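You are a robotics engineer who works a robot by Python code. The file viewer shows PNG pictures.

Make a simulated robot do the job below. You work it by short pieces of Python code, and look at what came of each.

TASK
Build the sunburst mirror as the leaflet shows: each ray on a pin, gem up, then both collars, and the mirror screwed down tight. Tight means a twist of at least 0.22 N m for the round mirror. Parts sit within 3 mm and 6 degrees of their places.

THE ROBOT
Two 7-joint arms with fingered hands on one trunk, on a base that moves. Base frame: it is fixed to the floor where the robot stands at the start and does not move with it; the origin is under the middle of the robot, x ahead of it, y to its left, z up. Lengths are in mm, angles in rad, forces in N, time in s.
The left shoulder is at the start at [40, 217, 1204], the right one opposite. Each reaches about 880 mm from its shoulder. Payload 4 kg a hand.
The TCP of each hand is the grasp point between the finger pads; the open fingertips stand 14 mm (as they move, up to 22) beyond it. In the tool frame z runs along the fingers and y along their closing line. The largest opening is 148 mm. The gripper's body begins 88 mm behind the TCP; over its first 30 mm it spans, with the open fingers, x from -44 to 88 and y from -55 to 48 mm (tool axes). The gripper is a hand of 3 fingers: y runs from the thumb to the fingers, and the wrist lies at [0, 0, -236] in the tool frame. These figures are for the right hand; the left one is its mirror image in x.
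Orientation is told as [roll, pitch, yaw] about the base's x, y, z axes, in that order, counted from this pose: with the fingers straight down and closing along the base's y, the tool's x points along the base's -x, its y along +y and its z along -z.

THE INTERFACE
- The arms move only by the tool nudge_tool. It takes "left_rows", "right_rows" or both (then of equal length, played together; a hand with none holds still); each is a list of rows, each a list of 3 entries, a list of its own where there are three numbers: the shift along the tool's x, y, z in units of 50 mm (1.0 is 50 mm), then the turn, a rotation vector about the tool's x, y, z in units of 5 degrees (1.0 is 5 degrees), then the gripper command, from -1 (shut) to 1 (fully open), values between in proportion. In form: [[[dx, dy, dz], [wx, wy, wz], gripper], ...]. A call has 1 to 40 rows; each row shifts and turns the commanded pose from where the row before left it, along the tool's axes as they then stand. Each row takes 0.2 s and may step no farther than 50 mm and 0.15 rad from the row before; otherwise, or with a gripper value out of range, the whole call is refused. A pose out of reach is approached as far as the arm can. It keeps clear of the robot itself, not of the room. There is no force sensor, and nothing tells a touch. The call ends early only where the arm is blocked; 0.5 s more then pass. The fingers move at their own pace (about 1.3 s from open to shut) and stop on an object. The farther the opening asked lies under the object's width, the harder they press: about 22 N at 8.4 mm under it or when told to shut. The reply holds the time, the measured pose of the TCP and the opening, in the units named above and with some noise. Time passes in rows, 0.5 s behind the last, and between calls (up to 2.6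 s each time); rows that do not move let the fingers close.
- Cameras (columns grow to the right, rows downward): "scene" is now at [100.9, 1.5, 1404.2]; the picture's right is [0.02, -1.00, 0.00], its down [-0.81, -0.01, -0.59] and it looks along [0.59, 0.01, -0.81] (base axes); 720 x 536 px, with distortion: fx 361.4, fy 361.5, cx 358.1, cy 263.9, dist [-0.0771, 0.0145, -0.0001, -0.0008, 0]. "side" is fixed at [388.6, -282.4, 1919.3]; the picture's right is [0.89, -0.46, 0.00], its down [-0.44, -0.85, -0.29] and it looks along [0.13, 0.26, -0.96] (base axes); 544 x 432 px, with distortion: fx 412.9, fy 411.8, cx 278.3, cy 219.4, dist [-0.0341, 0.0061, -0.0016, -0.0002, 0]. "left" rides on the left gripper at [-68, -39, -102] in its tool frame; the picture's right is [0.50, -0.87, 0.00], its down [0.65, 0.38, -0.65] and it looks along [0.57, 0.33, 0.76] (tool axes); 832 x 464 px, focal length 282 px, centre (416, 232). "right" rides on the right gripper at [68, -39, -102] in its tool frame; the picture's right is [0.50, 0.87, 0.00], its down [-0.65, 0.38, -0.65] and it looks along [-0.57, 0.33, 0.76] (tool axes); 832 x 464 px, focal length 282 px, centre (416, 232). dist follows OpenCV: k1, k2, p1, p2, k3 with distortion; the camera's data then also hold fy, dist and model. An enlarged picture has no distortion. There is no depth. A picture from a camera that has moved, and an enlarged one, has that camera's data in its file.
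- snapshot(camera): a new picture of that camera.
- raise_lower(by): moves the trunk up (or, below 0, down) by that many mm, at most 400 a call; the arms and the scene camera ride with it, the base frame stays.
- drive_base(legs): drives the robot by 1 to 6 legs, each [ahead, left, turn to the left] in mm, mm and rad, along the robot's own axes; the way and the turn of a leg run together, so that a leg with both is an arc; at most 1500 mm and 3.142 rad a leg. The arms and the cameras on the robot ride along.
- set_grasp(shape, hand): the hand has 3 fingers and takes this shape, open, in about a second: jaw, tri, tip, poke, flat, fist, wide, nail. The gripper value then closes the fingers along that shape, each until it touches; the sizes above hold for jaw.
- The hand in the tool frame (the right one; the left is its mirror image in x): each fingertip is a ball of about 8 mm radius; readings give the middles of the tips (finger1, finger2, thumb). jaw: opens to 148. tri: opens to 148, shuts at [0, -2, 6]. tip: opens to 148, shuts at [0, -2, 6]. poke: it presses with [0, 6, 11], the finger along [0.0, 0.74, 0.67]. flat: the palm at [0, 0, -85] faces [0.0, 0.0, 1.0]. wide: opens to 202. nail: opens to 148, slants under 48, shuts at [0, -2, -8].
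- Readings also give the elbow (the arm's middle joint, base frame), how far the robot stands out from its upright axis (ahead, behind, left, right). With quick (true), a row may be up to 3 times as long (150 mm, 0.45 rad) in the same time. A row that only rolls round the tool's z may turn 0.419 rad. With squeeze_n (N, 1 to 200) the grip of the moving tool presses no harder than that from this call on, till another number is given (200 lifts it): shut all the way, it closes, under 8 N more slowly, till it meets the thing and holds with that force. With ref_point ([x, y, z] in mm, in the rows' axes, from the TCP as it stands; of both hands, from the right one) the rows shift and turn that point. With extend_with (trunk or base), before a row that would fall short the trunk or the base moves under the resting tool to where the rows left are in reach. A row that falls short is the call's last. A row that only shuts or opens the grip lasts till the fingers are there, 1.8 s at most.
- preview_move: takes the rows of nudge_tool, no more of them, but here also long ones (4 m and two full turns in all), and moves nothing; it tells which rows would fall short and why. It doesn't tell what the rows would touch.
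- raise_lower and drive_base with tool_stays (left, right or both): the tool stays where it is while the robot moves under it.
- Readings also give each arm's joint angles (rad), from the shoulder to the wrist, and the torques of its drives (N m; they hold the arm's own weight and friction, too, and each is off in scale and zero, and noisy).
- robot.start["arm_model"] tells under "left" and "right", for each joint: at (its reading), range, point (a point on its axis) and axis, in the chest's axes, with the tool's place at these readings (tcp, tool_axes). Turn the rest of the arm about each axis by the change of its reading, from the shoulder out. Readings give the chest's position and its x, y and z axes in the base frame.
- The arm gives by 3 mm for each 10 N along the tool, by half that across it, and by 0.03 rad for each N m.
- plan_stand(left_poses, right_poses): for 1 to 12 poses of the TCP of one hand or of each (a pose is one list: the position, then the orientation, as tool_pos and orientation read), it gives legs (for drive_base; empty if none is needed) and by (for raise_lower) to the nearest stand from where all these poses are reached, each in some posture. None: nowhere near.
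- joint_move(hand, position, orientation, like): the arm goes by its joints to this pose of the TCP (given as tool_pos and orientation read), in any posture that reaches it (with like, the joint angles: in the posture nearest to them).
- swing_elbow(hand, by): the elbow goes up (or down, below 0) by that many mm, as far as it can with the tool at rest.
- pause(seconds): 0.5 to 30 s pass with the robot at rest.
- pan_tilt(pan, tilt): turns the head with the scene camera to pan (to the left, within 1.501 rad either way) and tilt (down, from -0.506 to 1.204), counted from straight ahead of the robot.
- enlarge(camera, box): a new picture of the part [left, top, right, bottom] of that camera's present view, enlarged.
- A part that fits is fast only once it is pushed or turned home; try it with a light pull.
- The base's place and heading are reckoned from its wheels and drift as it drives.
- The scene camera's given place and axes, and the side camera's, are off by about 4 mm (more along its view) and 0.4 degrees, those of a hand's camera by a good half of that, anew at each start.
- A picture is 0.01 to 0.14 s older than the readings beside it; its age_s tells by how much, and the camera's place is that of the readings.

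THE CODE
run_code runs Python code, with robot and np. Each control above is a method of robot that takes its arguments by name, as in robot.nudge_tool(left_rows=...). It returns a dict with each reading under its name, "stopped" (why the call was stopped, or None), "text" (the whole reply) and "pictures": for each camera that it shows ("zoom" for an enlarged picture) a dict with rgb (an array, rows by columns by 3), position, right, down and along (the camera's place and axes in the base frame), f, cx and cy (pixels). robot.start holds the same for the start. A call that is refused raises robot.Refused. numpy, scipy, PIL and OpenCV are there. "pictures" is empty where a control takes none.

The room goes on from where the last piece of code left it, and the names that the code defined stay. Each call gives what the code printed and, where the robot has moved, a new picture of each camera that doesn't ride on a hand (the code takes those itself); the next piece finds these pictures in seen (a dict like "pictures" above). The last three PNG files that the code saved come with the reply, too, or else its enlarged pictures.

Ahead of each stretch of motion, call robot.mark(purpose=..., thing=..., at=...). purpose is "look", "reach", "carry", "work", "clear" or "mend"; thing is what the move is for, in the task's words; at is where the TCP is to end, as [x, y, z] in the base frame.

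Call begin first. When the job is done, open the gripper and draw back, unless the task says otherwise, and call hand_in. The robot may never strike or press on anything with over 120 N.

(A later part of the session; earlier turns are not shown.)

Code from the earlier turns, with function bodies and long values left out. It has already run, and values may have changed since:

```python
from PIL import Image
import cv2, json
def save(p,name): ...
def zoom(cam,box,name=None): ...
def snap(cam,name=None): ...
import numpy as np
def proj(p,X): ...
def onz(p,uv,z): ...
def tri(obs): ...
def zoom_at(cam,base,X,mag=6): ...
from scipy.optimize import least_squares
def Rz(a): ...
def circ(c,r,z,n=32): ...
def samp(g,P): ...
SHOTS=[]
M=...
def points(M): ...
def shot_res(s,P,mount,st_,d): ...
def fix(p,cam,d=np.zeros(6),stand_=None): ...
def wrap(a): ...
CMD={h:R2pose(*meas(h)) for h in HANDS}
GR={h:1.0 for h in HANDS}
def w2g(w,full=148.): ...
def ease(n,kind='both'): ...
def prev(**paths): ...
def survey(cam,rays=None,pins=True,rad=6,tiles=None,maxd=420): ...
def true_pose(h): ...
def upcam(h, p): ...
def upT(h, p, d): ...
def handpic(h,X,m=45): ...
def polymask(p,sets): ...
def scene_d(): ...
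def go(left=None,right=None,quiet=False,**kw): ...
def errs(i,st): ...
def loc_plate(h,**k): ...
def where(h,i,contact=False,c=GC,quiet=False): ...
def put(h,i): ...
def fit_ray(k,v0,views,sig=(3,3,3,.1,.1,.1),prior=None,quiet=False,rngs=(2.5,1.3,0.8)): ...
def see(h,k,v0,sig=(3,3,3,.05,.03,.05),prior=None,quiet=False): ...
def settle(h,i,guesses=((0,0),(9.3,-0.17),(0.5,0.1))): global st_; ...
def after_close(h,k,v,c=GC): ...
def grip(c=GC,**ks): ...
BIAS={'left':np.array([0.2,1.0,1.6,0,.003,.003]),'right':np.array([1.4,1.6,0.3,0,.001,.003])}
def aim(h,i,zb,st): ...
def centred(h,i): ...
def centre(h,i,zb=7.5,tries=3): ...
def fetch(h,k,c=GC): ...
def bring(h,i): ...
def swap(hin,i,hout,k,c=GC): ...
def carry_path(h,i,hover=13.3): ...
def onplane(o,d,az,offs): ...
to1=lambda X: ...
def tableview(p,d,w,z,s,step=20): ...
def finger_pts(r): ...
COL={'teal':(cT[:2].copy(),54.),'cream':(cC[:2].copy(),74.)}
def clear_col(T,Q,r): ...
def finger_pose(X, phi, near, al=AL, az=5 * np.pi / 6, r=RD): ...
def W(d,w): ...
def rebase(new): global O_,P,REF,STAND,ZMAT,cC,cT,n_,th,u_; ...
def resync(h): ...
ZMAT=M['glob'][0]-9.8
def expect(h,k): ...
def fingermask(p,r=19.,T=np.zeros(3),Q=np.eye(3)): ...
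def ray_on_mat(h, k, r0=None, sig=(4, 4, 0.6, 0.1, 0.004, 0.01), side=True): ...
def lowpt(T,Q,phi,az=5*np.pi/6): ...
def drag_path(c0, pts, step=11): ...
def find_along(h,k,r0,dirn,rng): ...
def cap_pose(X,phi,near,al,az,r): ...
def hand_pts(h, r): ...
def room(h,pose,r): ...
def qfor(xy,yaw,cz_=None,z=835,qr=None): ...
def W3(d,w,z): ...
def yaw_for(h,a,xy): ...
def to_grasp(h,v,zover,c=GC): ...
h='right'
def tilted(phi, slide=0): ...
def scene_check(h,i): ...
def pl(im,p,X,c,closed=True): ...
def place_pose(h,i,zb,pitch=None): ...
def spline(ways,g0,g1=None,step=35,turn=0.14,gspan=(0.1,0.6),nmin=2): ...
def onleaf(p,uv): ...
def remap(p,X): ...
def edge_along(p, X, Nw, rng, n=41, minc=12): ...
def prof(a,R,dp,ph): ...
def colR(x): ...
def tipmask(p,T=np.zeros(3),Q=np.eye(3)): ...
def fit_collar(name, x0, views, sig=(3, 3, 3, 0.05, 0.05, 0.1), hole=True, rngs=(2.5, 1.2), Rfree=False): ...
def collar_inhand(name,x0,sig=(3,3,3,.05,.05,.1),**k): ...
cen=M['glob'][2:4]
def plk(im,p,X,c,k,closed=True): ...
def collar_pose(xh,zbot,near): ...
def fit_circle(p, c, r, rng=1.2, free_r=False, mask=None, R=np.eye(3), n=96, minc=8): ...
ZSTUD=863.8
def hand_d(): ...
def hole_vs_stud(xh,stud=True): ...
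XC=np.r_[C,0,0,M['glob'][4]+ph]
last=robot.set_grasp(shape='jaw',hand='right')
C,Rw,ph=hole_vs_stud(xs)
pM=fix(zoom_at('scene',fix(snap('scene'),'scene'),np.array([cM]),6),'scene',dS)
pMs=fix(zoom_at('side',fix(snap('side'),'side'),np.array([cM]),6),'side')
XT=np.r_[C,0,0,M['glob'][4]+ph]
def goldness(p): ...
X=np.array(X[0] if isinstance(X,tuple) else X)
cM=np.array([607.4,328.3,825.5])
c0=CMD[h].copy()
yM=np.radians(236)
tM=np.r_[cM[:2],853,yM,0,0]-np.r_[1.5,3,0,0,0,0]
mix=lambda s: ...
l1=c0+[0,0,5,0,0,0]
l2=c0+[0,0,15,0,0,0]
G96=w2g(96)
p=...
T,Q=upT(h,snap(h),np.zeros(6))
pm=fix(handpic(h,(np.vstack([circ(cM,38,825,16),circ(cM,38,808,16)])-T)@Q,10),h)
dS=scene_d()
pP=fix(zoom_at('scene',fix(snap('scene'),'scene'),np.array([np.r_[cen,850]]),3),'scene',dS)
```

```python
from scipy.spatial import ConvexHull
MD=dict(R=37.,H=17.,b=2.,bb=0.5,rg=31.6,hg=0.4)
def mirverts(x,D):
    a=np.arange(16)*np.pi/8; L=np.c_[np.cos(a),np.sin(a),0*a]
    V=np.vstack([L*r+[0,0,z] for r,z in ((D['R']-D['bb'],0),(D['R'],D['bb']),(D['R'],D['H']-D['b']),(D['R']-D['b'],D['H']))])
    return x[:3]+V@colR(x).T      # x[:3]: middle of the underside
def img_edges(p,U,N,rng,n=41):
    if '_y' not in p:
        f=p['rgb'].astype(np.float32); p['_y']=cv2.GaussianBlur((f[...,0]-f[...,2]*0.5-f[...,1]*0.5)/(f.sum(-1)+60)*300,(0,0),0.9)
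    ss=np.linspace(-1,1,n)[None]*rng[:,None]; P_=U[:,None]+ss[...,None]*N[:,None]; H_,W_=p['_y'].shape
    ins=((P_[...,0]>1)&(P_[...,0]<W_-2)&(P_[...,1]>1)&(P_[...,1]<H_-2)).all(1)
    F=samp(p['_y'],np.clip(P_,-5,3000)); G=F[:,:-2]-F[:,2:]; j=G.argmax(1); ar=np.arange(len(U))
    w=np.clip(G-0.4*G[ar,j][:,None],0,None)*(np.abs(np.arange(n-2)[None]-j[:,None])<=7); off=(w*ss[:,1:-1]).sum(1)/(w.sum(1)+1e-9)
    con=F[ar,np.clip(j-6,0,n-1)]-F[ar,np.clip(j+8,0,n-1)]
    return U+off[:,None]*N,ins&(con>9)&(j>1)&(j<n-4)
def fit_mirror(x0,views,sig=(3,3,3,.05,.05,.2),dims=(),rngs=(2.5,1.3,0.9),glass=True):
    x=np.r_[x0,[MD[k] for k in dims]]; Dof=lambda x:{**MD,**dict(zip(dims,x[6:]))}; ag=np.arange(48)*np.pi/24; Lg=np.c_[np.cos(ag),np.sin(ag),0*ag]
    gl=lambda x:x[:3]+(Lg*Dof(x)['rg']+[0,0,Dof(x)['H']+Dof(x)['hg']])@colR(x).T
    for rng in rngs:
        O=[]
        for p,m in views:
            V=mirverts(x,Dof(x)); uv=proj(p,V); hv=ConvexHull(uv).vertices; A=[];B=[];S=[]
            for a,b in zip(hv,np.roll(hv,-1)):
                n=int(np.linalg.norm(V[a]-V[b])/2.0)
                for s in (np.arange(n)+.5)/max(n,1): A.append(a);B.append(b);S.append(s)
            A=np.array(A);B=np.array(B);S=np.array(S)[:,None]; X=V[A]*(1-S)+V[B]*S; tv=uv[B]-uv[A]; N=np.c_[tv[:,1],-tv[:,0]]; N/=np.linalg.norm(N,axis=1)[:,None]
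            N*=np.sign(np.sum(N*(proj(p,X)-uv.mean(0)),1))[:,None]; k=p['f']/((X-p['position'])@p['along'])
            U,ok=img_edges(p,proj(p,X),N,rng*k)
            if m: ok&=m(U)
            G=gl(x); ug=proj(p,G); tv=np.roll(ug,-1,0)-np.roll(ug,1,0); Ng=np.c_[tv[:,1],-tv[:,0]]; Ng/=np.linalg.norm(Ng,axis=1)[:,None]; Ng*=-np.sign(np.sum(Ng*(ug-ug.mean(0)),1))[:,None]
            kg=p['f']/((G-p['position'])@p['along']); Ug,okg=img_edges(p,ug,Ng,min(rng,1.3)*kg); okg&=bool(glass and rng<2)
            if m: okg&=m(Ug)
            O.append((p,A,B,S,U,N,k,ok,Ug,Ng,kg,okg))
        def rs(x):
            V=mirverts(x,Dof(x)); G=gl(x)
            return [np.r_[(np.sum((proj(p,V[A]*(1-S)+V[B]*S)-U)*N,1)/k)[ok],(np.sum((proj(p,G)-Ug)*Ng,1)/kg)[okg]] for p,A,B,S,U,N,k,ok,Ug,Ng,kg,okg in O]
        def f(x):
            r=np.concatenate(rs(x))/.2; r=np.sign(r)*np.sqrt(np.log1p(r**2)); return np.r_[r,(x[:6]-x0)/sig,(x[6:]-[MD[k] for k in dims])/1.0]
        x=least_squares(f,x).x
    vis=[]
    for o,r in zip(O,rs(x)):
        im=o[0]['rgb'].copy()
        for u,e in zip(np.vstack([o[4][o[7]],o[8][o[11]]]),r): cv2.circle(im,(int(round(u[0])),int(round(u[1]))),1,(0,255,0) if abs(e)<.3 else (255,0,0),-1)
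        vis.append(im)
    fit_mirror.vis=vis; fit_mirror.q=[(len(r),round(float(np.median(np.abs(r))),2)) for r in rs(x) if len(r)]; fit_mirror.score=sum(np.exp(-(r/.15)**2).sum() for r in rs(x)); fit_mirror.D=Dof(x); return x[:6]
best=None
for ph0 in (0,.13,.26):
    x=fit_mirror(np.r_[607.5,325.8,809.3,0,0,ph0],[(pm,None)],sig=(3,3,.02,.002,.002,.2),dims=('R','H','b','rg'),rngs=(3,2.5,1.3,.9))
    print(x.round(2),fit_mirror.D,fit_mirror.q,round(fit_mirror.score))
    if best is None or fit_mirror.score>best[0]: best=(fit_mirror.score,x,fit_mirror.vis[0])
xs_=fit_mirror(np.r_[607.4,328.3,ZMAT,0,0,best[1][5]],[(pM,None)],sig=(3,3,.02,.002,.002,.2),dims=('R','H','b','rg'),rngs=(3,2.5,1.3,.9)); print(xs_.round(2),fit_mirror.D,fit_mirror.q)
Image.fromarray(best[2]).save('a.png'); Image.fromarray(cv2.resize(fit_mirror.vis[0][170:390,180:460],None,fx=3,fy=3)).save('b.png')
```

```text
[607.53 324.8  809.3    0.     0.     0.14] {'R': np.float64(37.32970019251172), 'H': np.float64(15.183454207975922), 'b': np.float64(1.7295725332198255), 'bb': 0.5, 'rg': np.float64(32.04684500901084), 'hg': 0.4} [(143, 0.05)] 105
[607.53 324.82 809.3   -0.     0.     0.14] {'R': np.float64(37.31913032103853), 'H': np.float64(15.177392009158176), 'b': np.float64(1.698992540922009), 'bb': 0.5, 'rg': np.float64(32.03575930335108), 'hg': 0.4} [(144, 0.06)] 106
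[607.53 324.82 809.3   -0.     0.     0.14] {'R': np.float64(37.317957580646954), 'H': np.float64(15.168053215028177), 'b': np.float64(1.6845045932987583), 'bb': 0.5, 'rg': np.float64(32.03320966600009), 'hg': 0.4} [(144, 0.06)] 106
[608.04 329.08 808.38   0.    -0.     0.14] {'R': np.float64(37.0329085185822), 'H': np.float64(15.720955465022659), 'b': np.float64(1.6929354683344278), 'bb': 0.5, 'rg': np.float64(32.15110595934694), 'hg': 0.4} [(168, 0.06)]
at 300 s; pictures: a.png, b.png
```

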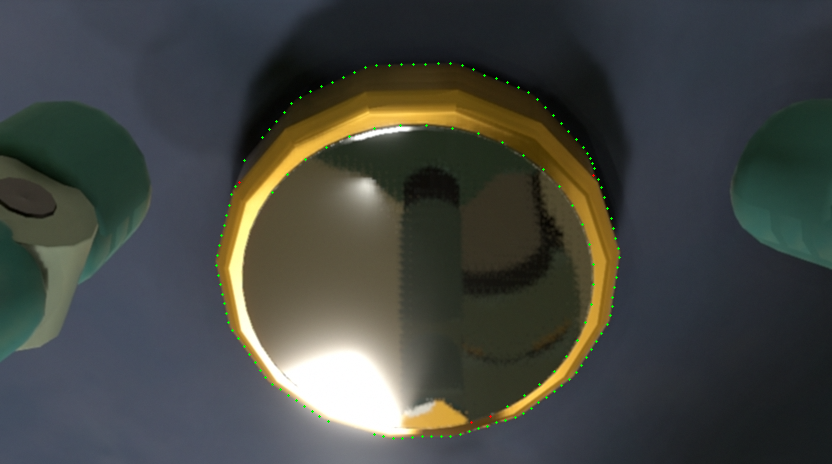

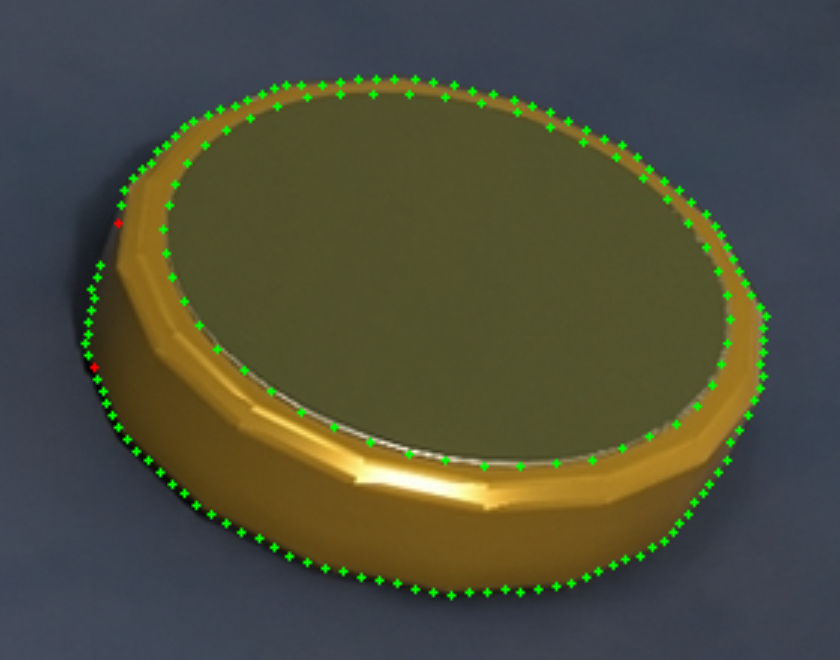

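```python
MD.update(R=37.1,H=15.5,b=1.7,rg=32.0)
def mirror_inhand(x0,sig=(3,3,3,.02,.02,.2),quiet=False,**k):
    p=upcam(h,handpic(h,mirverts(x0,MD),10)); x=fit_mirror(x0,[(p,tipmask(p))],sig,**k)
    if not quiet: print(' mirror in hand',x[:3].round(2),'tilt',np.degrees(x[3:5]).round(2),'phase %.2f'%np.degrees(x[5]),fit_mirror.q)
    return x
yw=np.arctan2(Q[1,0],Q[0,0]); x0=np.r_[Q.T@(best[1][:3]-T),0,0,wrap((best[1][5]-yw)*16)/16]; xm=mirror_inhand(x0,sig=(3,3,3,.004,.004,.2))
c0=CMD[h].copy(); t=c0+np.r_[Q@(xm[:3]+[0,0,17.3]),0,0,0]; print((t-c0).round(1)); G86=w2g(86); m=t.copy(); m[2]=c0[2]-8
go(right=[((c0+m)/2,w2g(92)),(m,G86),(t+[0,0,10,0,0,0],G86),(t+[0,0,3,0,0,0],G86),(t,G86)])
x0=xm.copy(); x0[:3]=[0,0,-17.3]; xm=mirror_inhand(x0,sig=(3,3,3,.004,.004,.2),rngs=(3.5,2.5,1.3,.9)); print(last['right_fingertips'],last['right_tool_pos'][2]-ZMAT,true_pose(h)[2]-ZMAT)
Image.fromarray(fit_mirror.vis[0]).save('a.png')
```

```text
mirror in hand [  4.26  -0.91 -43.65] tilt [-0.26  0.09] phase -2.58 [(146, 0.05)]
[ -3.1  -3.1 -26.3   0.    0.    0. ]
right t=301 [606.  327.4 825.2] yaw 235.7 err [ 3.2  5.2 -1.5] [-5. -1.  2.] w 84.9 q [ 1.43  0.48 -1.4   0.85 -2.35  1.9  -1.38]
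 mirror in hand [  0.25   2.05 -15.96] tilt [-0.28  0.09] phase -2.53 [(135, 0.05)]
[[44.2, 24.9, 6.0], [-44.0, 26.2, 6.6], [0.7, -50.4, 6.5]] 16.81731682753275 17.218863917843237
at 301 s; pictures: scene, side, a.png
```

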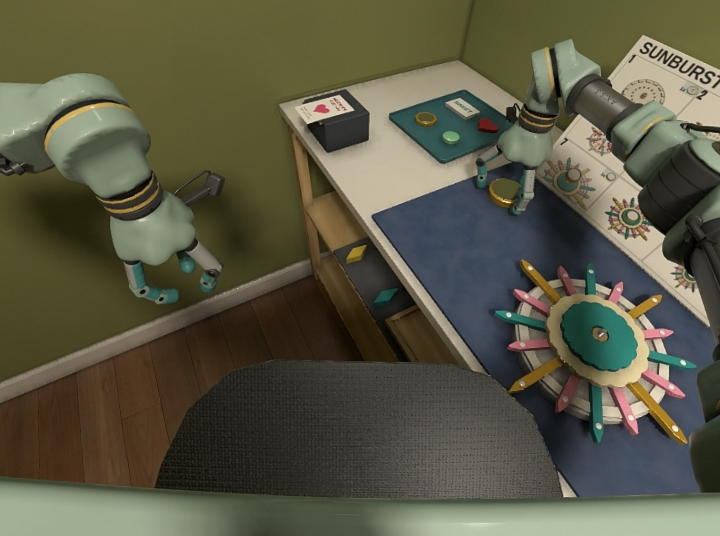

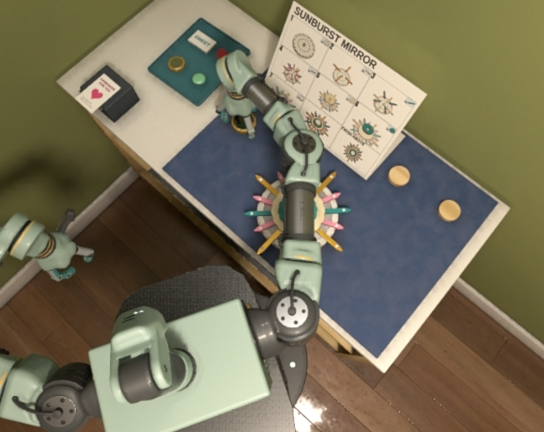

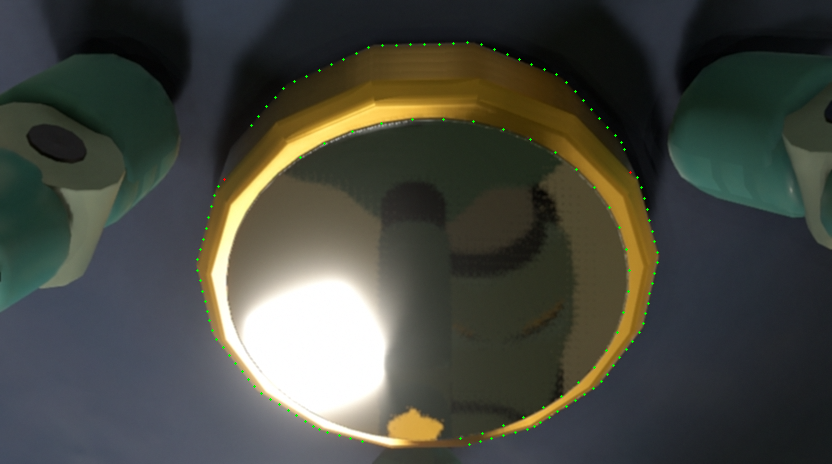

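```python
c0=CMD[h].copy(); g=w2g(60)
go(right=[(c0,g)],squeeze_n=8); print(last['right_fingertips'],last['right_width'])
x0=xm.copy(); x0[1]=-0.5; xm=mirror_inhand(x0,rngs=(3.5,2.5,1.3,.9)); assert abs(xm[2]+16.3)<2 and np.abs(xm[3:5]).max()<0.03
robot.mark(purpose='carry',thing='mirror',at=[cen[0],cen[1],880.])
go(right=[(c0+np.r_[0,-e,z,0,0,0],g) for z,e in ((3,0),(9,1),(19,4))]); print(last['right_fingertips'],last['right_width'])
xm=mirror_inhand(xm); Image.fromarray(fit_mirror.vis[0]).save('a.png')
c0=CMD[h].copy(); BIAS[h]=np.array([2.0,3.0,-0.8,0,0,0]); yP=np.radians(333)
t=np.r_[np.r_[cen,ZSTUD+4.5]-Rz(yP)@xm[:3],yP,0,0]-BIAS[h]; mix=lambda s: c0[3:]+(t[3:]-c0[3:])*s
ways=[c0,np.r_[603,285,872,mix(0.12)],np.r_[603,170,897,mix(.5)],np.r_[t[:2]+[0,25],897,mix(.94)],np.r_[t[:2]+[0,3],890,mix(1)],t]
p=spline(ways,g,step=34)
for q,_ in p: print(q[:2].round(0),q[2].round(1),np.degrees(q[3]).round(1),room(h,q+BIAS[h],46)['leaflet'])
print(prev(right=p))
```

```text
right t=302 [605.8 327.2 825.4] yaw 235.8 err [ 3.   5.  -1.3] [-4. -1.  1.] w 68.1 q [ 1.43  0.48 -1.4   0.86 -2.35  1.9  -1.38]
[[36.3, 21.3, 5.3], [-36.8, 21.5, 5.8], [0.3, -41.9, 5.8]] 68.1
 mirror in hand [  0.07   1.27 -15.94] tilt [-0.51  0.05] phase -2.42 [(114, 0.05)]
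right t=303 [606.1 322.7 841.5] yaw 235.8 err [ 3.3  4.5 -4.2] [-4. -0.  1.] w 68.1 q [ 1.45  0.51 -1.41  0.91 -2.35  1.93 -1.36]
[[36.3, 21.3, 5.3], [-36.8, 21.5, 5.8], [0.3, -41.9, 5.8]] 68.1
 mirror in hand [  0.13   1.3  -16.01] tilt [-0.59  0.01] phase -2.52 [(114, 0.05)]
[603. 311.] 852.4 238.5 59
[603. 297.] 865.0 243.6 70
[603. 275.] 875.9 251.1 84
[603. 252.] 883.6 258.7 97
[603. 229.] 889.9 266.3 109
[603. 205.] 894.5 273.8 122
[603. 180.] 896.8 281.4 135
[603. 155.] 897.0 289.0 147
[603. 128.] 897.0 296.5 151
[603. 101.] 897.0 304.1 155
[603.  73.] 897.0 311.7 159
[603.  45.] 897.0 319.2 164
[603.  17.] 897.0 326.8 170
[603.  -3.] 892.2 332.6 172
[603.  -9.] 885.1 333.0 171
every row is in reach
right fingertips at the last pose, as now bent (base frame): [[582.0, 30.0, 878.0], [648.0, -4.0, 878.0], [586.0, -43.0, 878.0]]
at 303 s; pictures: scene, side, a.png
```

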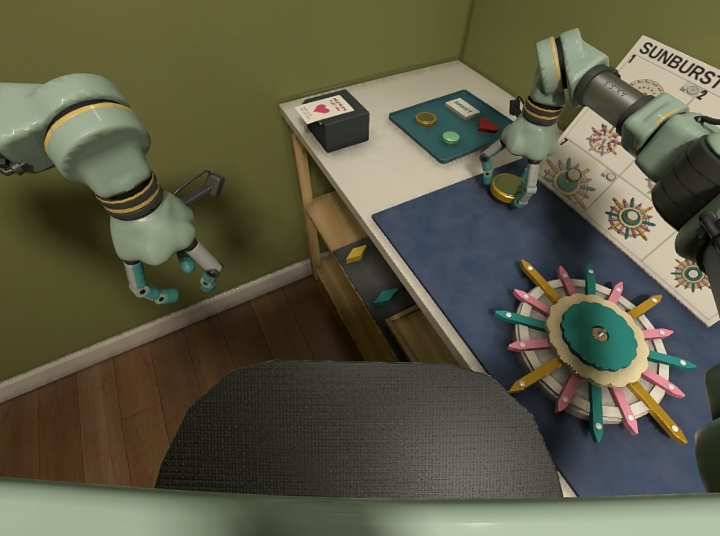

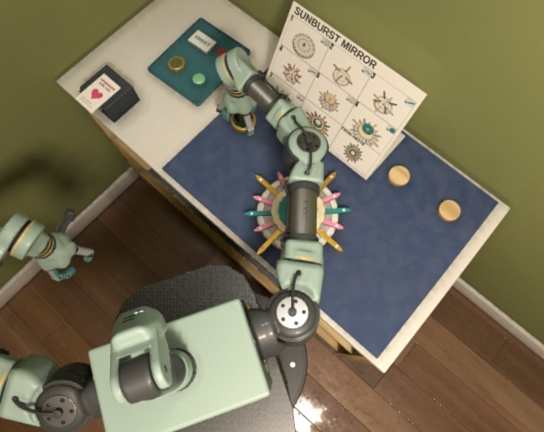

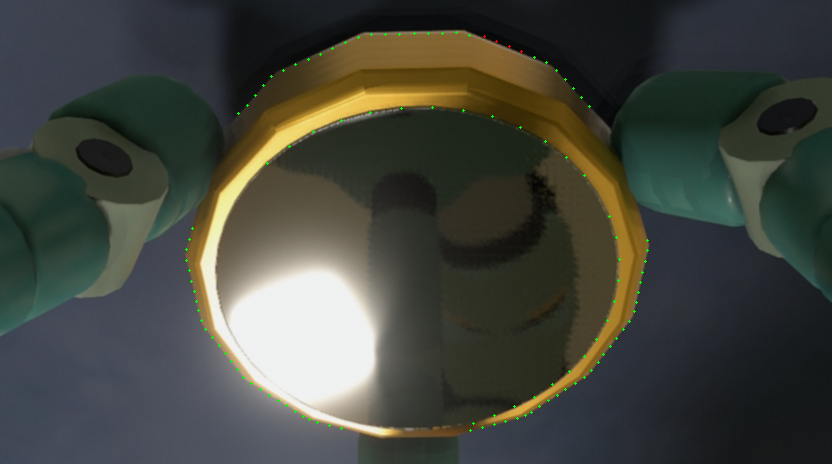

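```python
p[-1]=(t+[0,0,1.5,0,0,0],g); go(right=p); xm=mirror_inhand(xm); Image.fromarray(fit_mirror.vis[0]).save('a.png'); save(snap(h),'r.png')
print([l for l in last['text'].split('\n') if 'allow' in l],last['right_joint torques'])
save(zoom_at('scene',fix(snap('scene'),'scene'),np.array([np.r_[cen,865]]),5),'b.png')
```

```text
right t=307 [606.7  -5.1 887.8] yaw 332.9 err [3.6 4.1 1.2] [-2. -4. -1.] w 68.1 q [ 1.57  1.34 -1.54  2.39 -2.18  1.95 -2.42]
 mirror in hand [ -0.23   0.97 -15.77] tilt [-0.8   0.09] phase -2.63 [(126, 0.1)]
["right joints allow a turn about the tool's z of: [5.934, -0.524]"] [9.39, 0.33, 6.36, -1.02, 0.08, 0.12, 0.07]
at 307 s; pictures: scene, side, a.png, r.png, b.png
```

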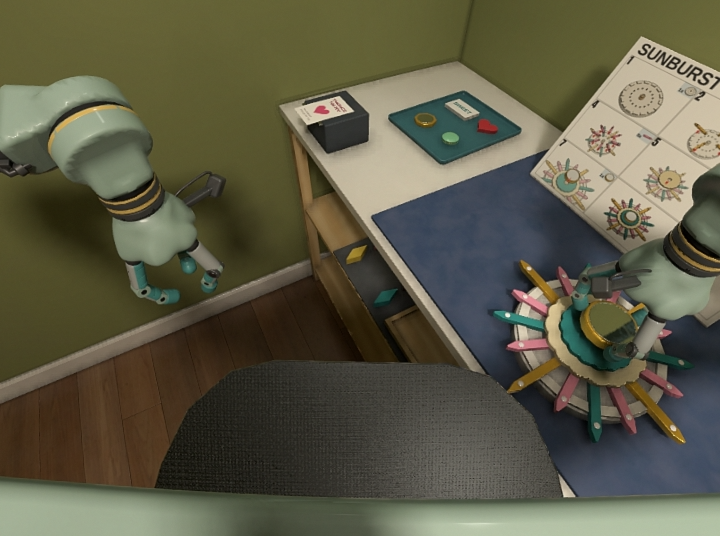

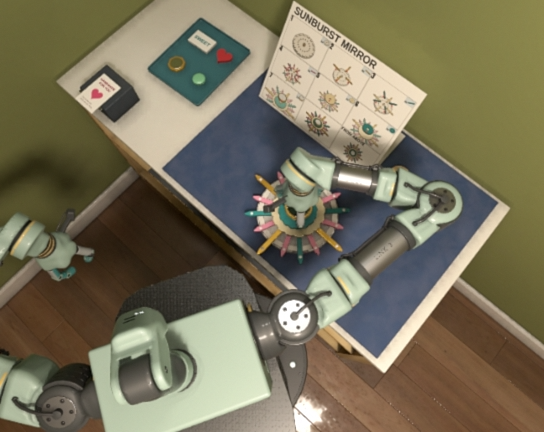

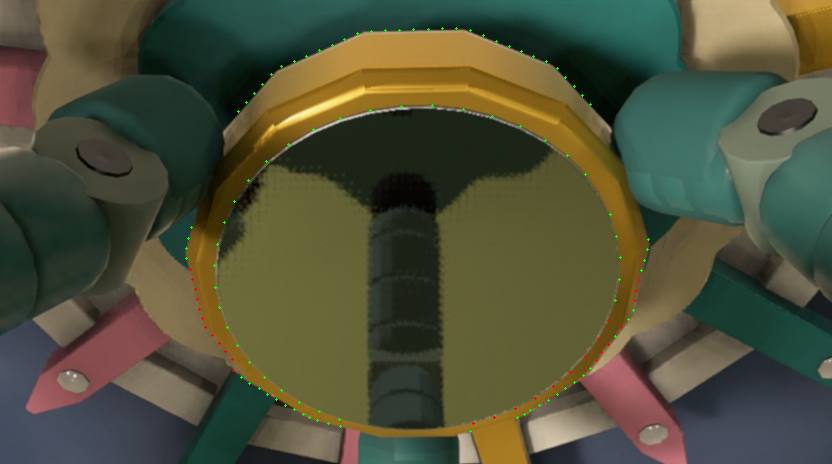

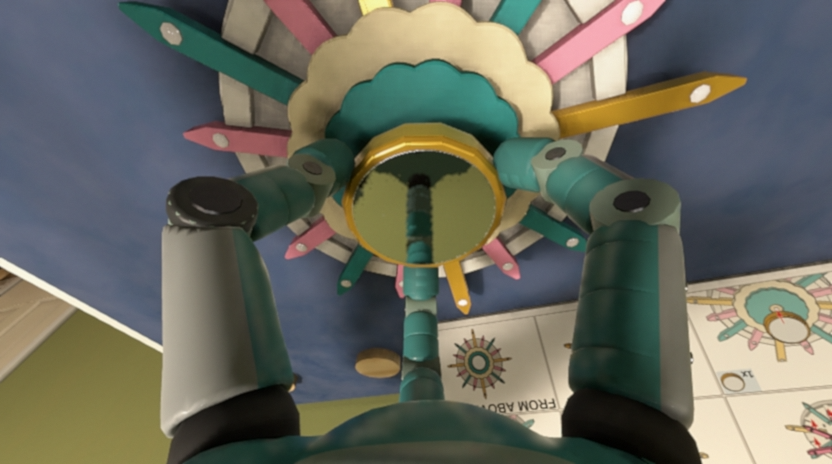

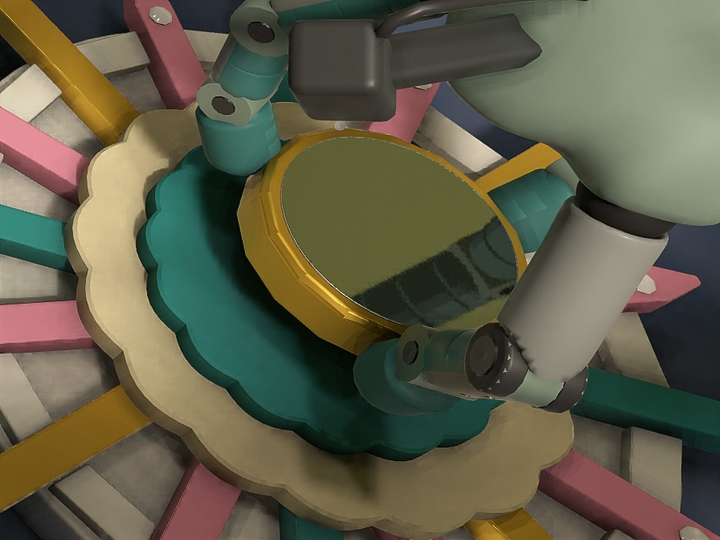

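```python
_ie=img_edges
def img_edges(p,U,N,rng,n=41):
    U,ok=_ie(p,U,N,rng,n)
    if '_f' not in p: p['_f']=[p['rgb'][...,c].astype(np.float32) for c in range(3)]
    for it in range(2):
        ss=np.linspace(-3,3,25); Q_=np.clip(U[:,None]+ss[None,:,None]*N[:,None],-5,3000)
        F=np.stack([samp(c,Q_) for c in p['_f']],-1); ci=F[:,:4].mean(1);co=F[:,-4:].mean(1); d=ci-co
        t_=np.clip(np.sum((F-co[:,None])*d[:,None],-1)/(np.sum(d*d,-1)[:,None]+1e-6),0,1)
        U=U+((t_.mean(1)-0.5)*6.25*(np.linalg.norm(d,axis=1)>14))[:,None]*N
    return U,ok
x=fit_mirror(best[1],[(pm,None)],sig=(3,3,.02,.002,.002,.2),dims=('R','H','b','rg')); print('hover',x.round(2),fit_mirror.D,fit_mirror.q)
x=fit_mirror(xs_,[(pM,None)],sig=(3,3,.02,.002,.002,.2),dims=('R','H','b','rg')); print('scene',x.round(2),fit_mirror.D,fit_mirror.q)
xm=mirror_inhand(xm); xm_=mirror_inhand(xm,sig=(3,3,.02,.02,.02,.2),dims=('R','H','b','rg')); print(fit_mirror.D)
dH=hand_d(); T,Q=upT(h,snap(h),dH); print('gems',hand_d.q,'mirror',(T+Q@xm[:3]-np.r_[cen,0]).round(2),'tilt',np.degrees((Q@colR(xm))[:2,2]).round(2))
def stack_inhand(T,Q,xm,quiet=False):
    # both collars in the hand frame -> where the stud's axis is
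    Rh=Q.T; tl=[-Rh[1,2],Rh[0,2]]; out={}; ims=[]
    p=upcam(h,zoom(h,[200,0,640,245])); m1=tipmask(p); m2=polymask(p,[mirverts(xm,MD)])
    for n,X in (('teal',XT),('cream',XC)):
        Rl=Q.T@Rz(X[5]); x0=np.r_[Q.T@(X[:3]-T),tl,np.arctan2(Rl[1,0],Rl[0,0])]
        x=fit_collar(n,x0,[(p,lambda U:m1(U)&m2(U),'o')],sig=(3,3,.05,.0005,.0005,.1)); out[n]=(T+Q@x[:3]-X[:3],wrap(x[5]-x0[5])); ims.append(fit_collar.vis[0])
        if not quiet: print('  ',n,'seen off its place by',out[n][0].round(2),'turn %.2f'%np.degrees(out[n][1]),fit_collar.q)
    stack_inhand.vis=np.vstack(ims); return out
o_=stack_inhand(T,Q,xm); Image.fromarray(stack_inhand.vis).save('a.png')
def mirror_scene(T,Q,xm,sig=(3,3,.03,.001,.001,.05)):
    Rw=Q@colR(xm); x0=np.r_[T+Q@xm[:3],-Rw[1,2],Rw[0,2],np.arctan2(Rw[1,0],Rw[0,0])]
    p=fix(zoom_at('scene',fix(snap('scene'),'scene'),np.array([x0[:3]]),6),'scene',scene_d())
    x=fit_mirror(x0,[(p,tipmask(p,T,Q))],sig); print(' scene: mirror',(x[:3]-np.r_[cen,0]).round(2),np.degrees(x[3:5]).round(2),fit_mirror.q); return x,p
xw,pS=mirror_scene(T,Q,xm); Image.fromarray(fit_mirror.vis[0]).save('b.png')
for n,X in (('teal',XT),('cream',XC)):
    m1=tipmask(pS,T,Q); m2=polymask(pS,[mirverts(xw,MD)]); x=fit_collar(n,X,[(pS,lambda U:m1(U)&m2(U),'o')],sig=(3,3,.05,.0005,.0005,.1)); print(n,(x-X).round(2),fit_collar.q)
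```

```text
hover [607.5  324.83 809.3   -0.     0.     0.14] {'R': np.float64(37.212519416460594), 'H': np.float64(15.303740463445097), 'b': np.float64(1.8262846745289598), 'bb': 0.5, 'rg': np.float64(32.13364610356586), 'hg': 0.4} [(145, 0.04)]
scene [608.35 329.5  808.38  -0.    -0.     0.14] {'R': np.float64(36.994043266159515), 'H': np.float64(15.505686124239418), 'b': np.float64(1.9439117347956723), 'bb': 0.5, 'rg': np.float64(31.99931507581454), 'hg': 0.4} [(167, 0.06)]
 mirror in hand [  0.02   1.2  -16.13] tilt [-0.48  0.  ] phase -2.66 [(125, 0.08)]
 mirror in hand [ -0.04   1.19 -16.13] tilt [-0.27 -0.11] phase -2.60 [(126, 0.06)]
{'R': np.float64(37.02571699985488), 'H': np.float64(16.003415448960666), 'b': np.float64(2.2732505889198724), 'bb': 0.5, 'rg': np.float64(32.06135002350685), 'hg': 0.4}
gems (8, np.float64(0.57)) mirror [  0.86   0.68 871.55] tilt [0.07 0.67]
   teal seen off its place by [-0.26 -0.14  0.02] turn 0.23 [(103, 0.09)]
   cream seen off its place by [-0.77  0.1   0.06] turn 0.11 [(119, 0.29)]
 scene: mirror [  1.     0.8  871.55] [-0.7  0.1] [(87, 0.06)]
teal [-0.3  -0.17  0.02 -0.    0.    0.  ] [(134, 0.11)]
cream [-0.69  0.53  0.01  0.   -0.    0.  ] [(82, 0.21)]
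at 307 s; pictures: a.png, b.png
```

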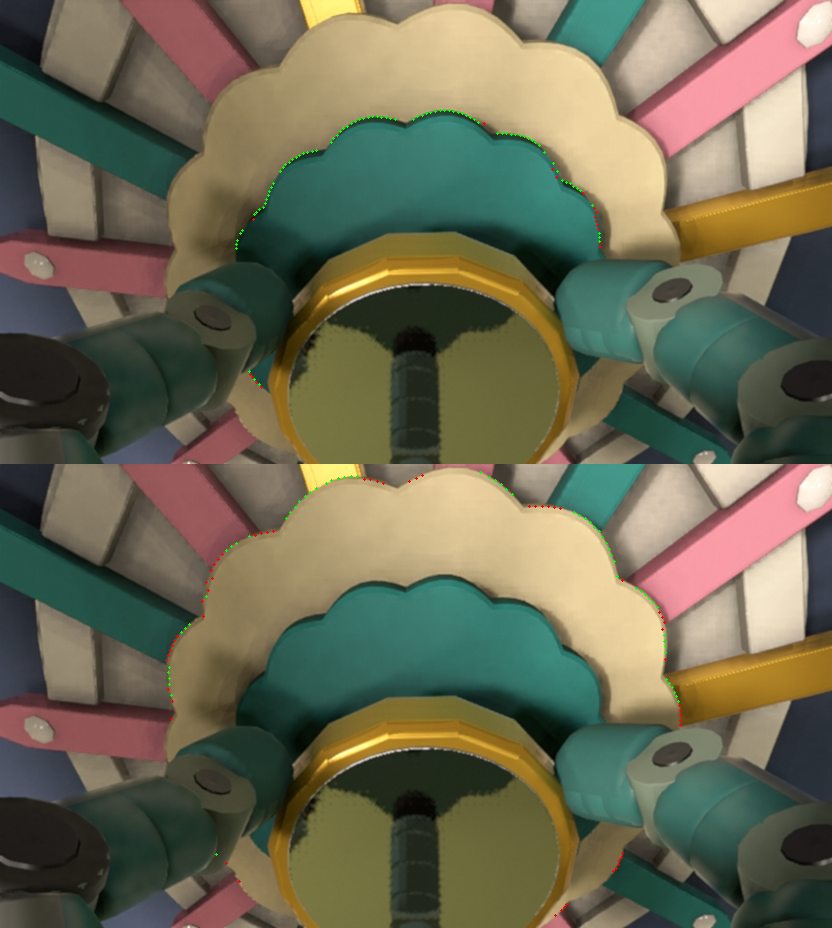

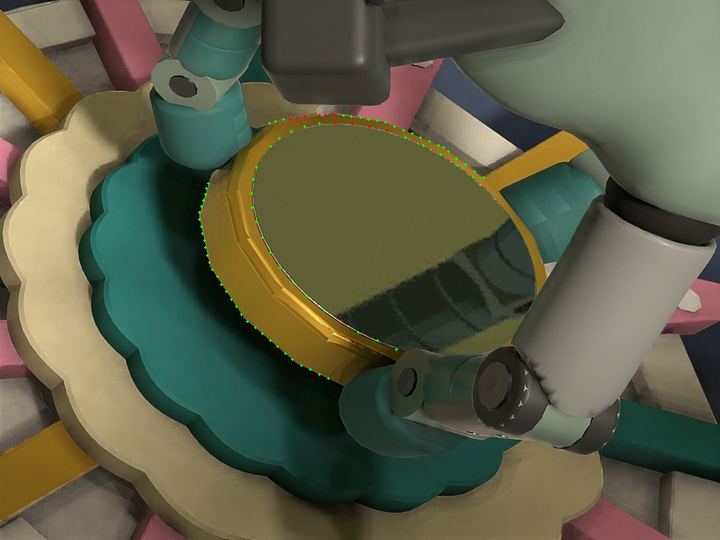

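```python
def mstate(scene=True,quiet=False):
    global xm
    xm=mirror_inhand(xm,quiet=quiet); dH=hand_d(); T,Q=upT(h,snap(h),dH); X=T+Q@xm[:3]; Rw=Q@colR(xm); im=fit_mirror.vis[0]
    print(' mirror',(X-np.r_[cen,0]).round(2),'tilt',np.degrees(Rw[:2,2]).round(2),'tcp',(T-np.r_[cen,0]).round(1),'cmd',(CMD[h][:3]-np.r_[cen,0]).round(1),'gems',hand_d.q,'tau',last['right_joint torques'])
    if scene:
        try: xw,pS=mirror_scene(T,Q,xm); im=np.hstack([im,fit_mirror.vis[0][40:504]])
        except Exception as e: print('scene?',e)
    mstate.vis=im; return X,Rw,T,Q
c0=CMD[h].copy(); e=np.r_[-0.8,-0.8,0,0,np.radians(0.4),0]
go(right=[(c0+e-[0,0,z,0,0,0],g) for z in (2,4.5,6)]); X,Rw,T,Q=mstate(); Image.fromarray(mstate.vis).save('a.png')
```

```text
right t=308 [606.4  -5.8 881. ] yaw 333.0 err [4.1 4.2 0.4] [-1. -5. -2.] w 68.1 q [ 1.56  1.34 -1.54  2.4  -2.19  1.92 -2.4 ]
 mirror in hand [ -0.12   1.2  -16.08] tilt [-0.3   0.24] phase -2.29 [(129, 0.05)]
 mirror [ -0.39  -0.2  865.31] tilt [0.19 0.06] tcp [ -0.9  -1.4 881.4] cmd [ -3.5  -4.9 880.6] gems (8, np.float64(0.63)) tau [8.41, 0.72, 6.54, -0.52, 0.04, -0.04, 0.14]
 scene: mirror [ -0.25  -0.18 865.31] [-0.1   0.21] [(87, 0.07)]
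at 308 s; pictures: scene, side, a.png
```

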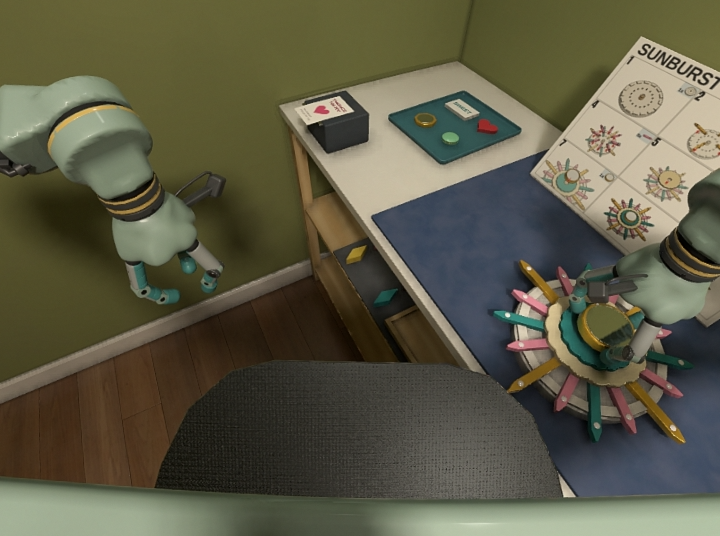

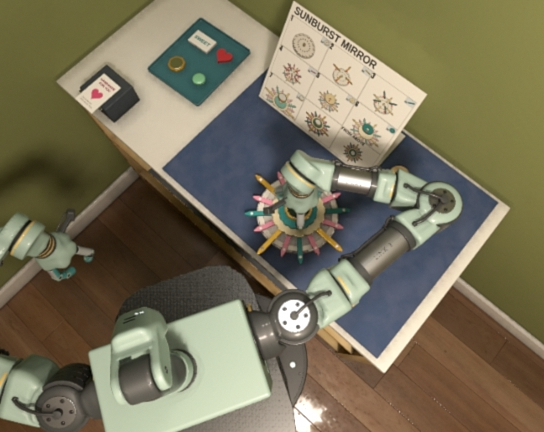

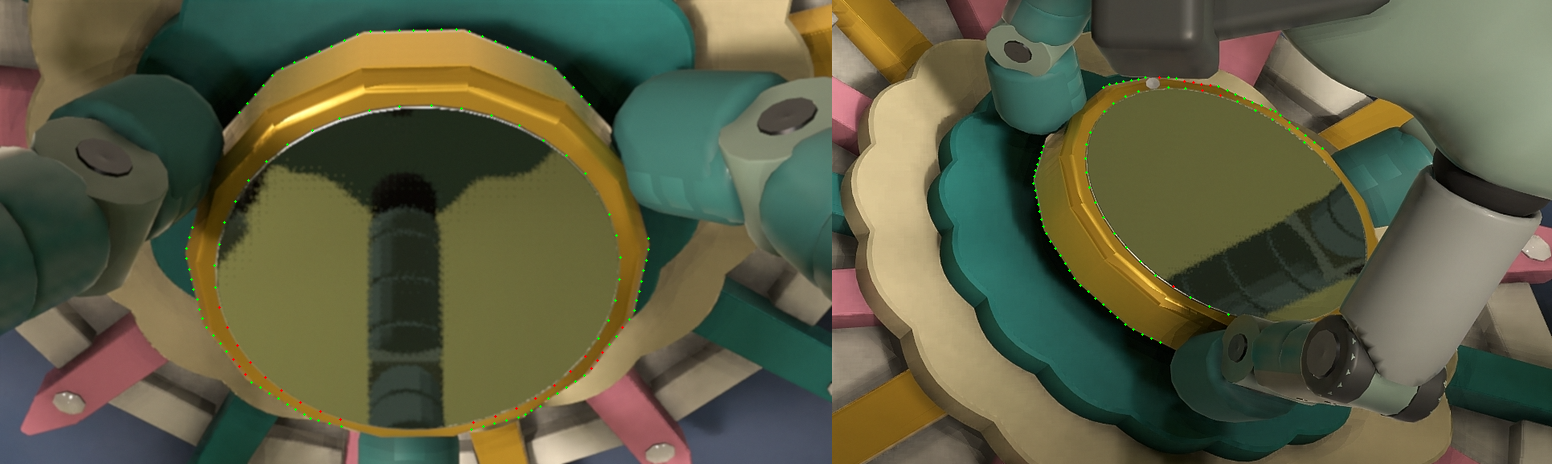

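```python
c0=CMD[h].copy(); e=np.r_[0.2,0.1,0,0,0,0]
go(right=[(c0+e-[0,0,z,0,0,0],g) for z in (1.3,2.6,3.6,4.2)]); X,Rw,T,Q=mstate(); Image.fromarray(mstate.vis).save('a.png')
```

```text
right t=309 [606.2  -7.1 875.9] yaw 332.8 err [ 3.7  2.8 -0.5] [-3. -3. -1.] w 68.0 q [ 1.54  1.35 -1.55  2.4  -2.2   1.91 -2.39]
 mirror in hand [ -0.28   1.31 -15.95] tilt [-0.4   0.38] phase -2.17 [(129, 0.05)]
 mirror [  0.11   0.05 860.24] tilt [0.34 0.03] tcp [ -0.3  -1.3 876.2] cmd [ -3.3  -4.8 876.4] gems (8, np.float64(0.66)) tau [7.75, 1.39, 6.08, 0.17, 0.61, 0.34, 0.1]
 scene: mirror [  0.21   0.04 860.23] [-0.06  0.35] [(81, 0.08)]
at 309 s; pictures: scene, side, a.png
```

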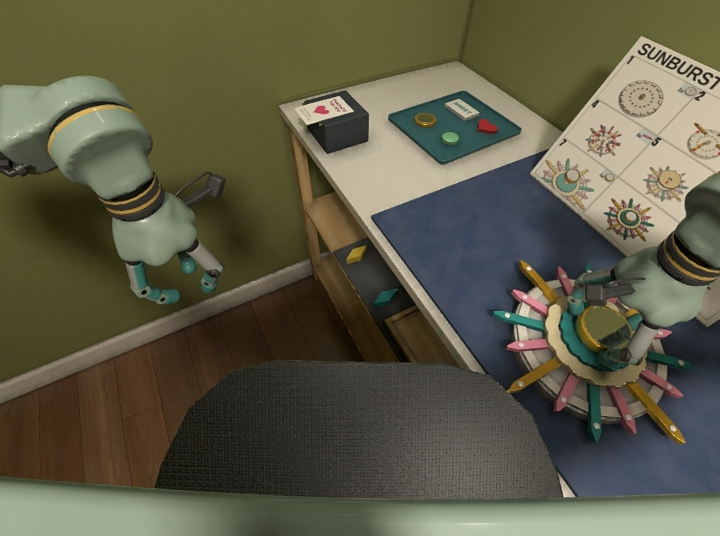

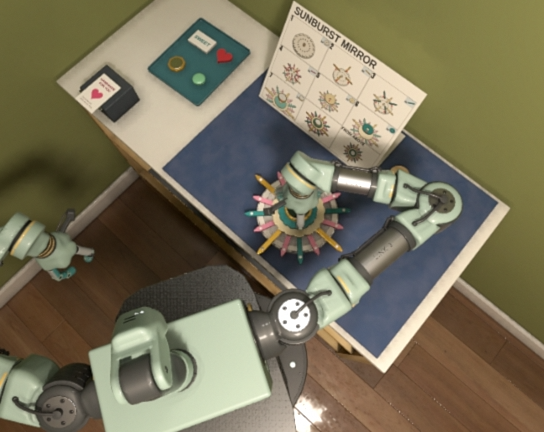

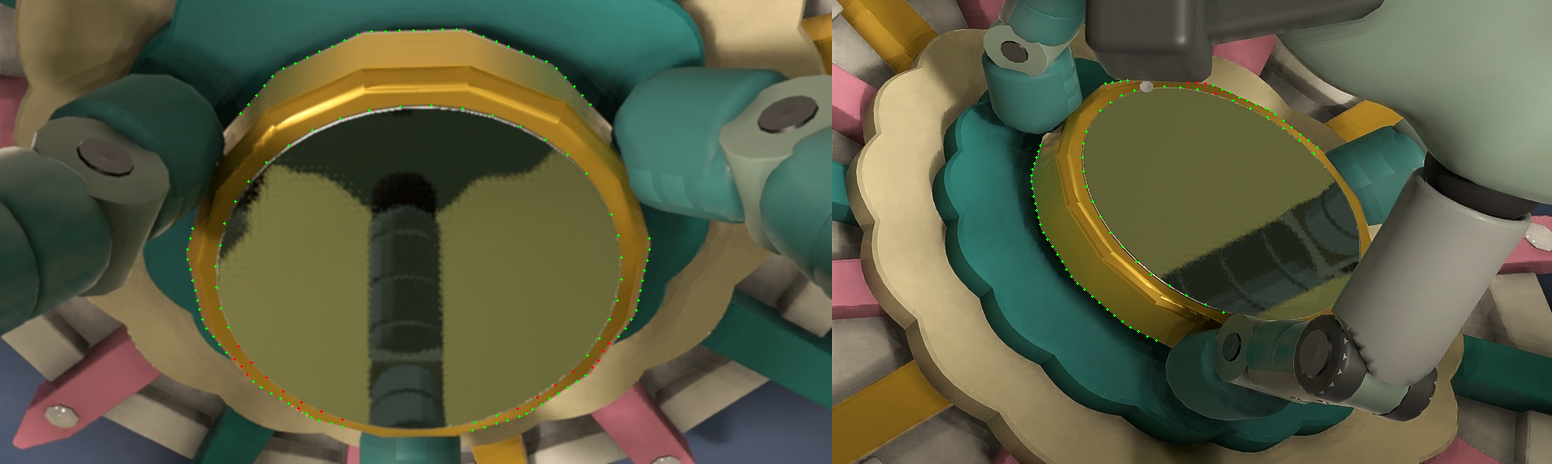

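```python
c0=CMD[h].copy()
go(right=[(c0-[0,0,z,0,0,0],g) for z in (1.2,2.4,3.0)]); X,Rw,T,Q=mstate(); Image.fromarray(mstate.vis).save('a.png')
```

```text
right t=310 [605.6  -5.2 875.5] yaw 332.8 err [3.1 4.7 2.1] [-4. -1. -2.] w 67.9 q [ 1.54  1.35 -1.55  2.4  -2.21  1.91 -2.39]
 mirror in hand [ -0.2    1.38 -15.46] tilt [-0.46  0.33] phase -2.19 [(129, 0.05)]
 mirror [  0.13   0.02 860.22] tilt [0.31 0.03] tcp [ -0.4  -1.4 875.7] cmd [ -3.3  -4.8 873.4] gems (8, np.float64(0.61)) tau [6.08, 0.38, 4.89, -0.2, 0.43, 0.04, 0.14]
 scene: mirror [  0.23   0.04 860.22] [-0.06  0.32] [(81, 0.09)]
at 310 s; pictures: scene, side, a.png
```

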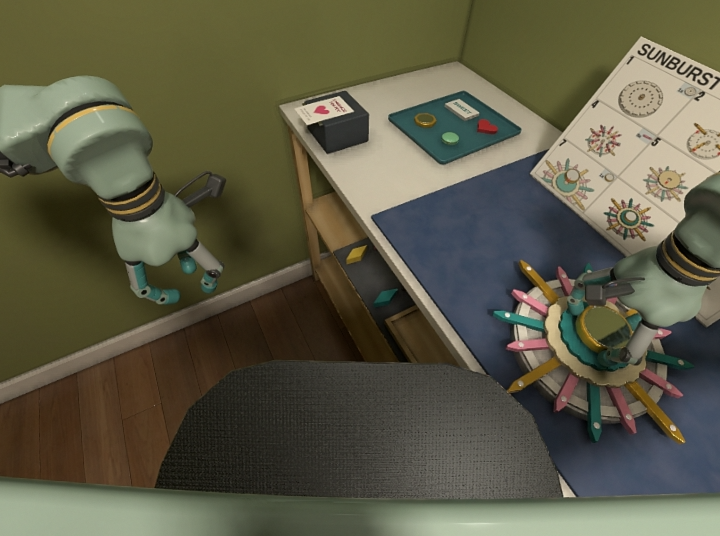

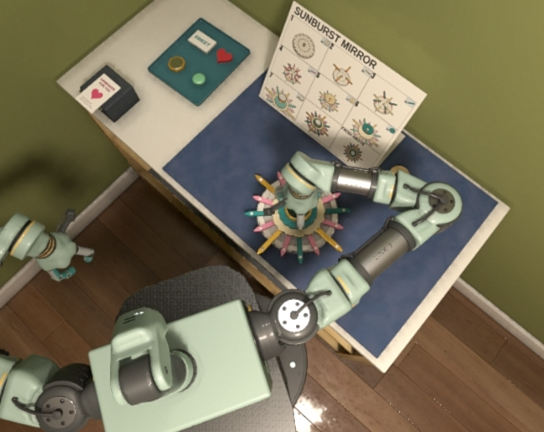

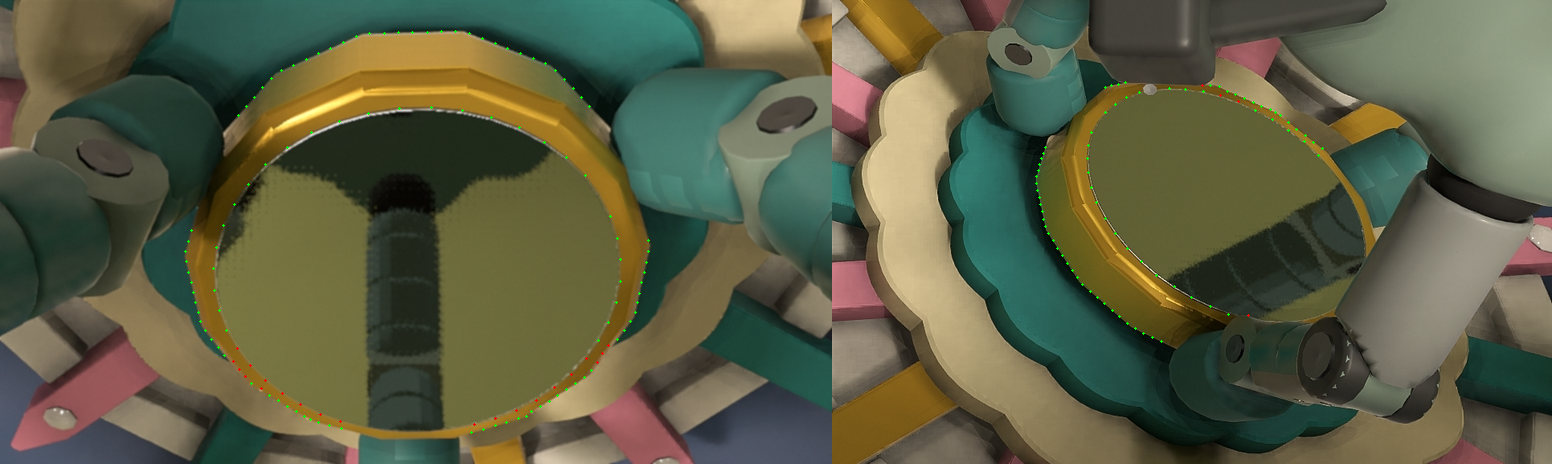

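```python
OFF=np.array([-0.1,1.1,0])
def twist(ang,dz,g,stepa=0.14,kind='both',off=None):
    off=OFF if off is None else off
    c0=CMD[h].copy(); ax=c0[:3]+Rz(c0[3])@off; n=2
    while np.diff(np.r_[0,ease(n,kind)]).max()*abs(ang)>stepa: n+=1
    return [(np.r_[ax-Rz(c0[3]+ang*s)@off+[0,0,dz*s],c0[3]+ang*s,c0[4:]],g) for s in ease(n,kind)]
def plate_state():
    # the plate's shift and turn, from the gems, in the fixed side camera and the scene camera
    out=[]
    for cam in ('side','scene'):
        n=len(SHOTS); s=survey(cam,pins=False,rad=5); del SHOTS[n:]
        if not s: continue
        P0=points(M)
        def f(x):
            P_={k:(np.r_[cen+x[:2]+Rz(x[2]/1000)[:2,:2]@(v[:2]-cen),v[2]]) for k,v in P0.items()}
            return shot_res(s,P_,M['mount'][cam],M['stand'][s['stand']],np.zeros(6))[:-6]
        r=least_squares(f,np.zeros(3),loss='cauchy',f_scale=1.5); out.append((cam,len(s['names']),r.x[:2].round(2).tolist(),round(float(np.degrees(r.x[2]/1000)),2)))
    print(' plate',out); return out
plate_state(); LOG=[(CMD[h][3],X[2],xm[5],last['right_joint torques'][6])]
robot.mark(purpose='work',thing='mirror',at=[cen[0],cen[1],870.])
go(right=twist(-np.pi/2,0.0,g)); X,Rw,T,Q=mstate(); Image.fromarray(mstate.vis).save('a.png'); plate_state()
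LOG.append((CMD[h][3],X[2],xm[5],last['right_joint torques'][6]))
```

```text
plate [('side', 10, [-0.18, -0.15], 0.01), ('scene', 11, [-0.11, -0.37], 0.05)]
right t=313 [604.8  -6.3 874.2] yaw 242.9 err [2.9 2.2 0.8] [-1. -0. -0.] w 68.7 q [ 1.37  1.34 -1.36  2.39 -2.24  1.96 -0.85]
 mirror in hand [ -0.34   1.67 -14.83] tilt [0.26 0.01] phase -2.24 [(116, 0.05)]
 mirror [  0.29  -0.09 859.61] tilt [-0.09 -0.22] tcp [ -1.3   0.3 874.5] cmd [ -3.9  -3.4 873.4] gems (11, np.float64(0.43)) tau [6.01, 2.0, 4.97, -0.07, 0.33, 0.09, 0.13]
 scene: mirror [  0.59   0.3  859.61] [ 0.21 -0.01] [(111, 0.1)]
 plate [('side', 9, [-0.2, -0.15], 0.01), ('scene', 11, [-0.19, -0.35], 0.04)]
at 313 s; pictures: scene, side, a.png
```

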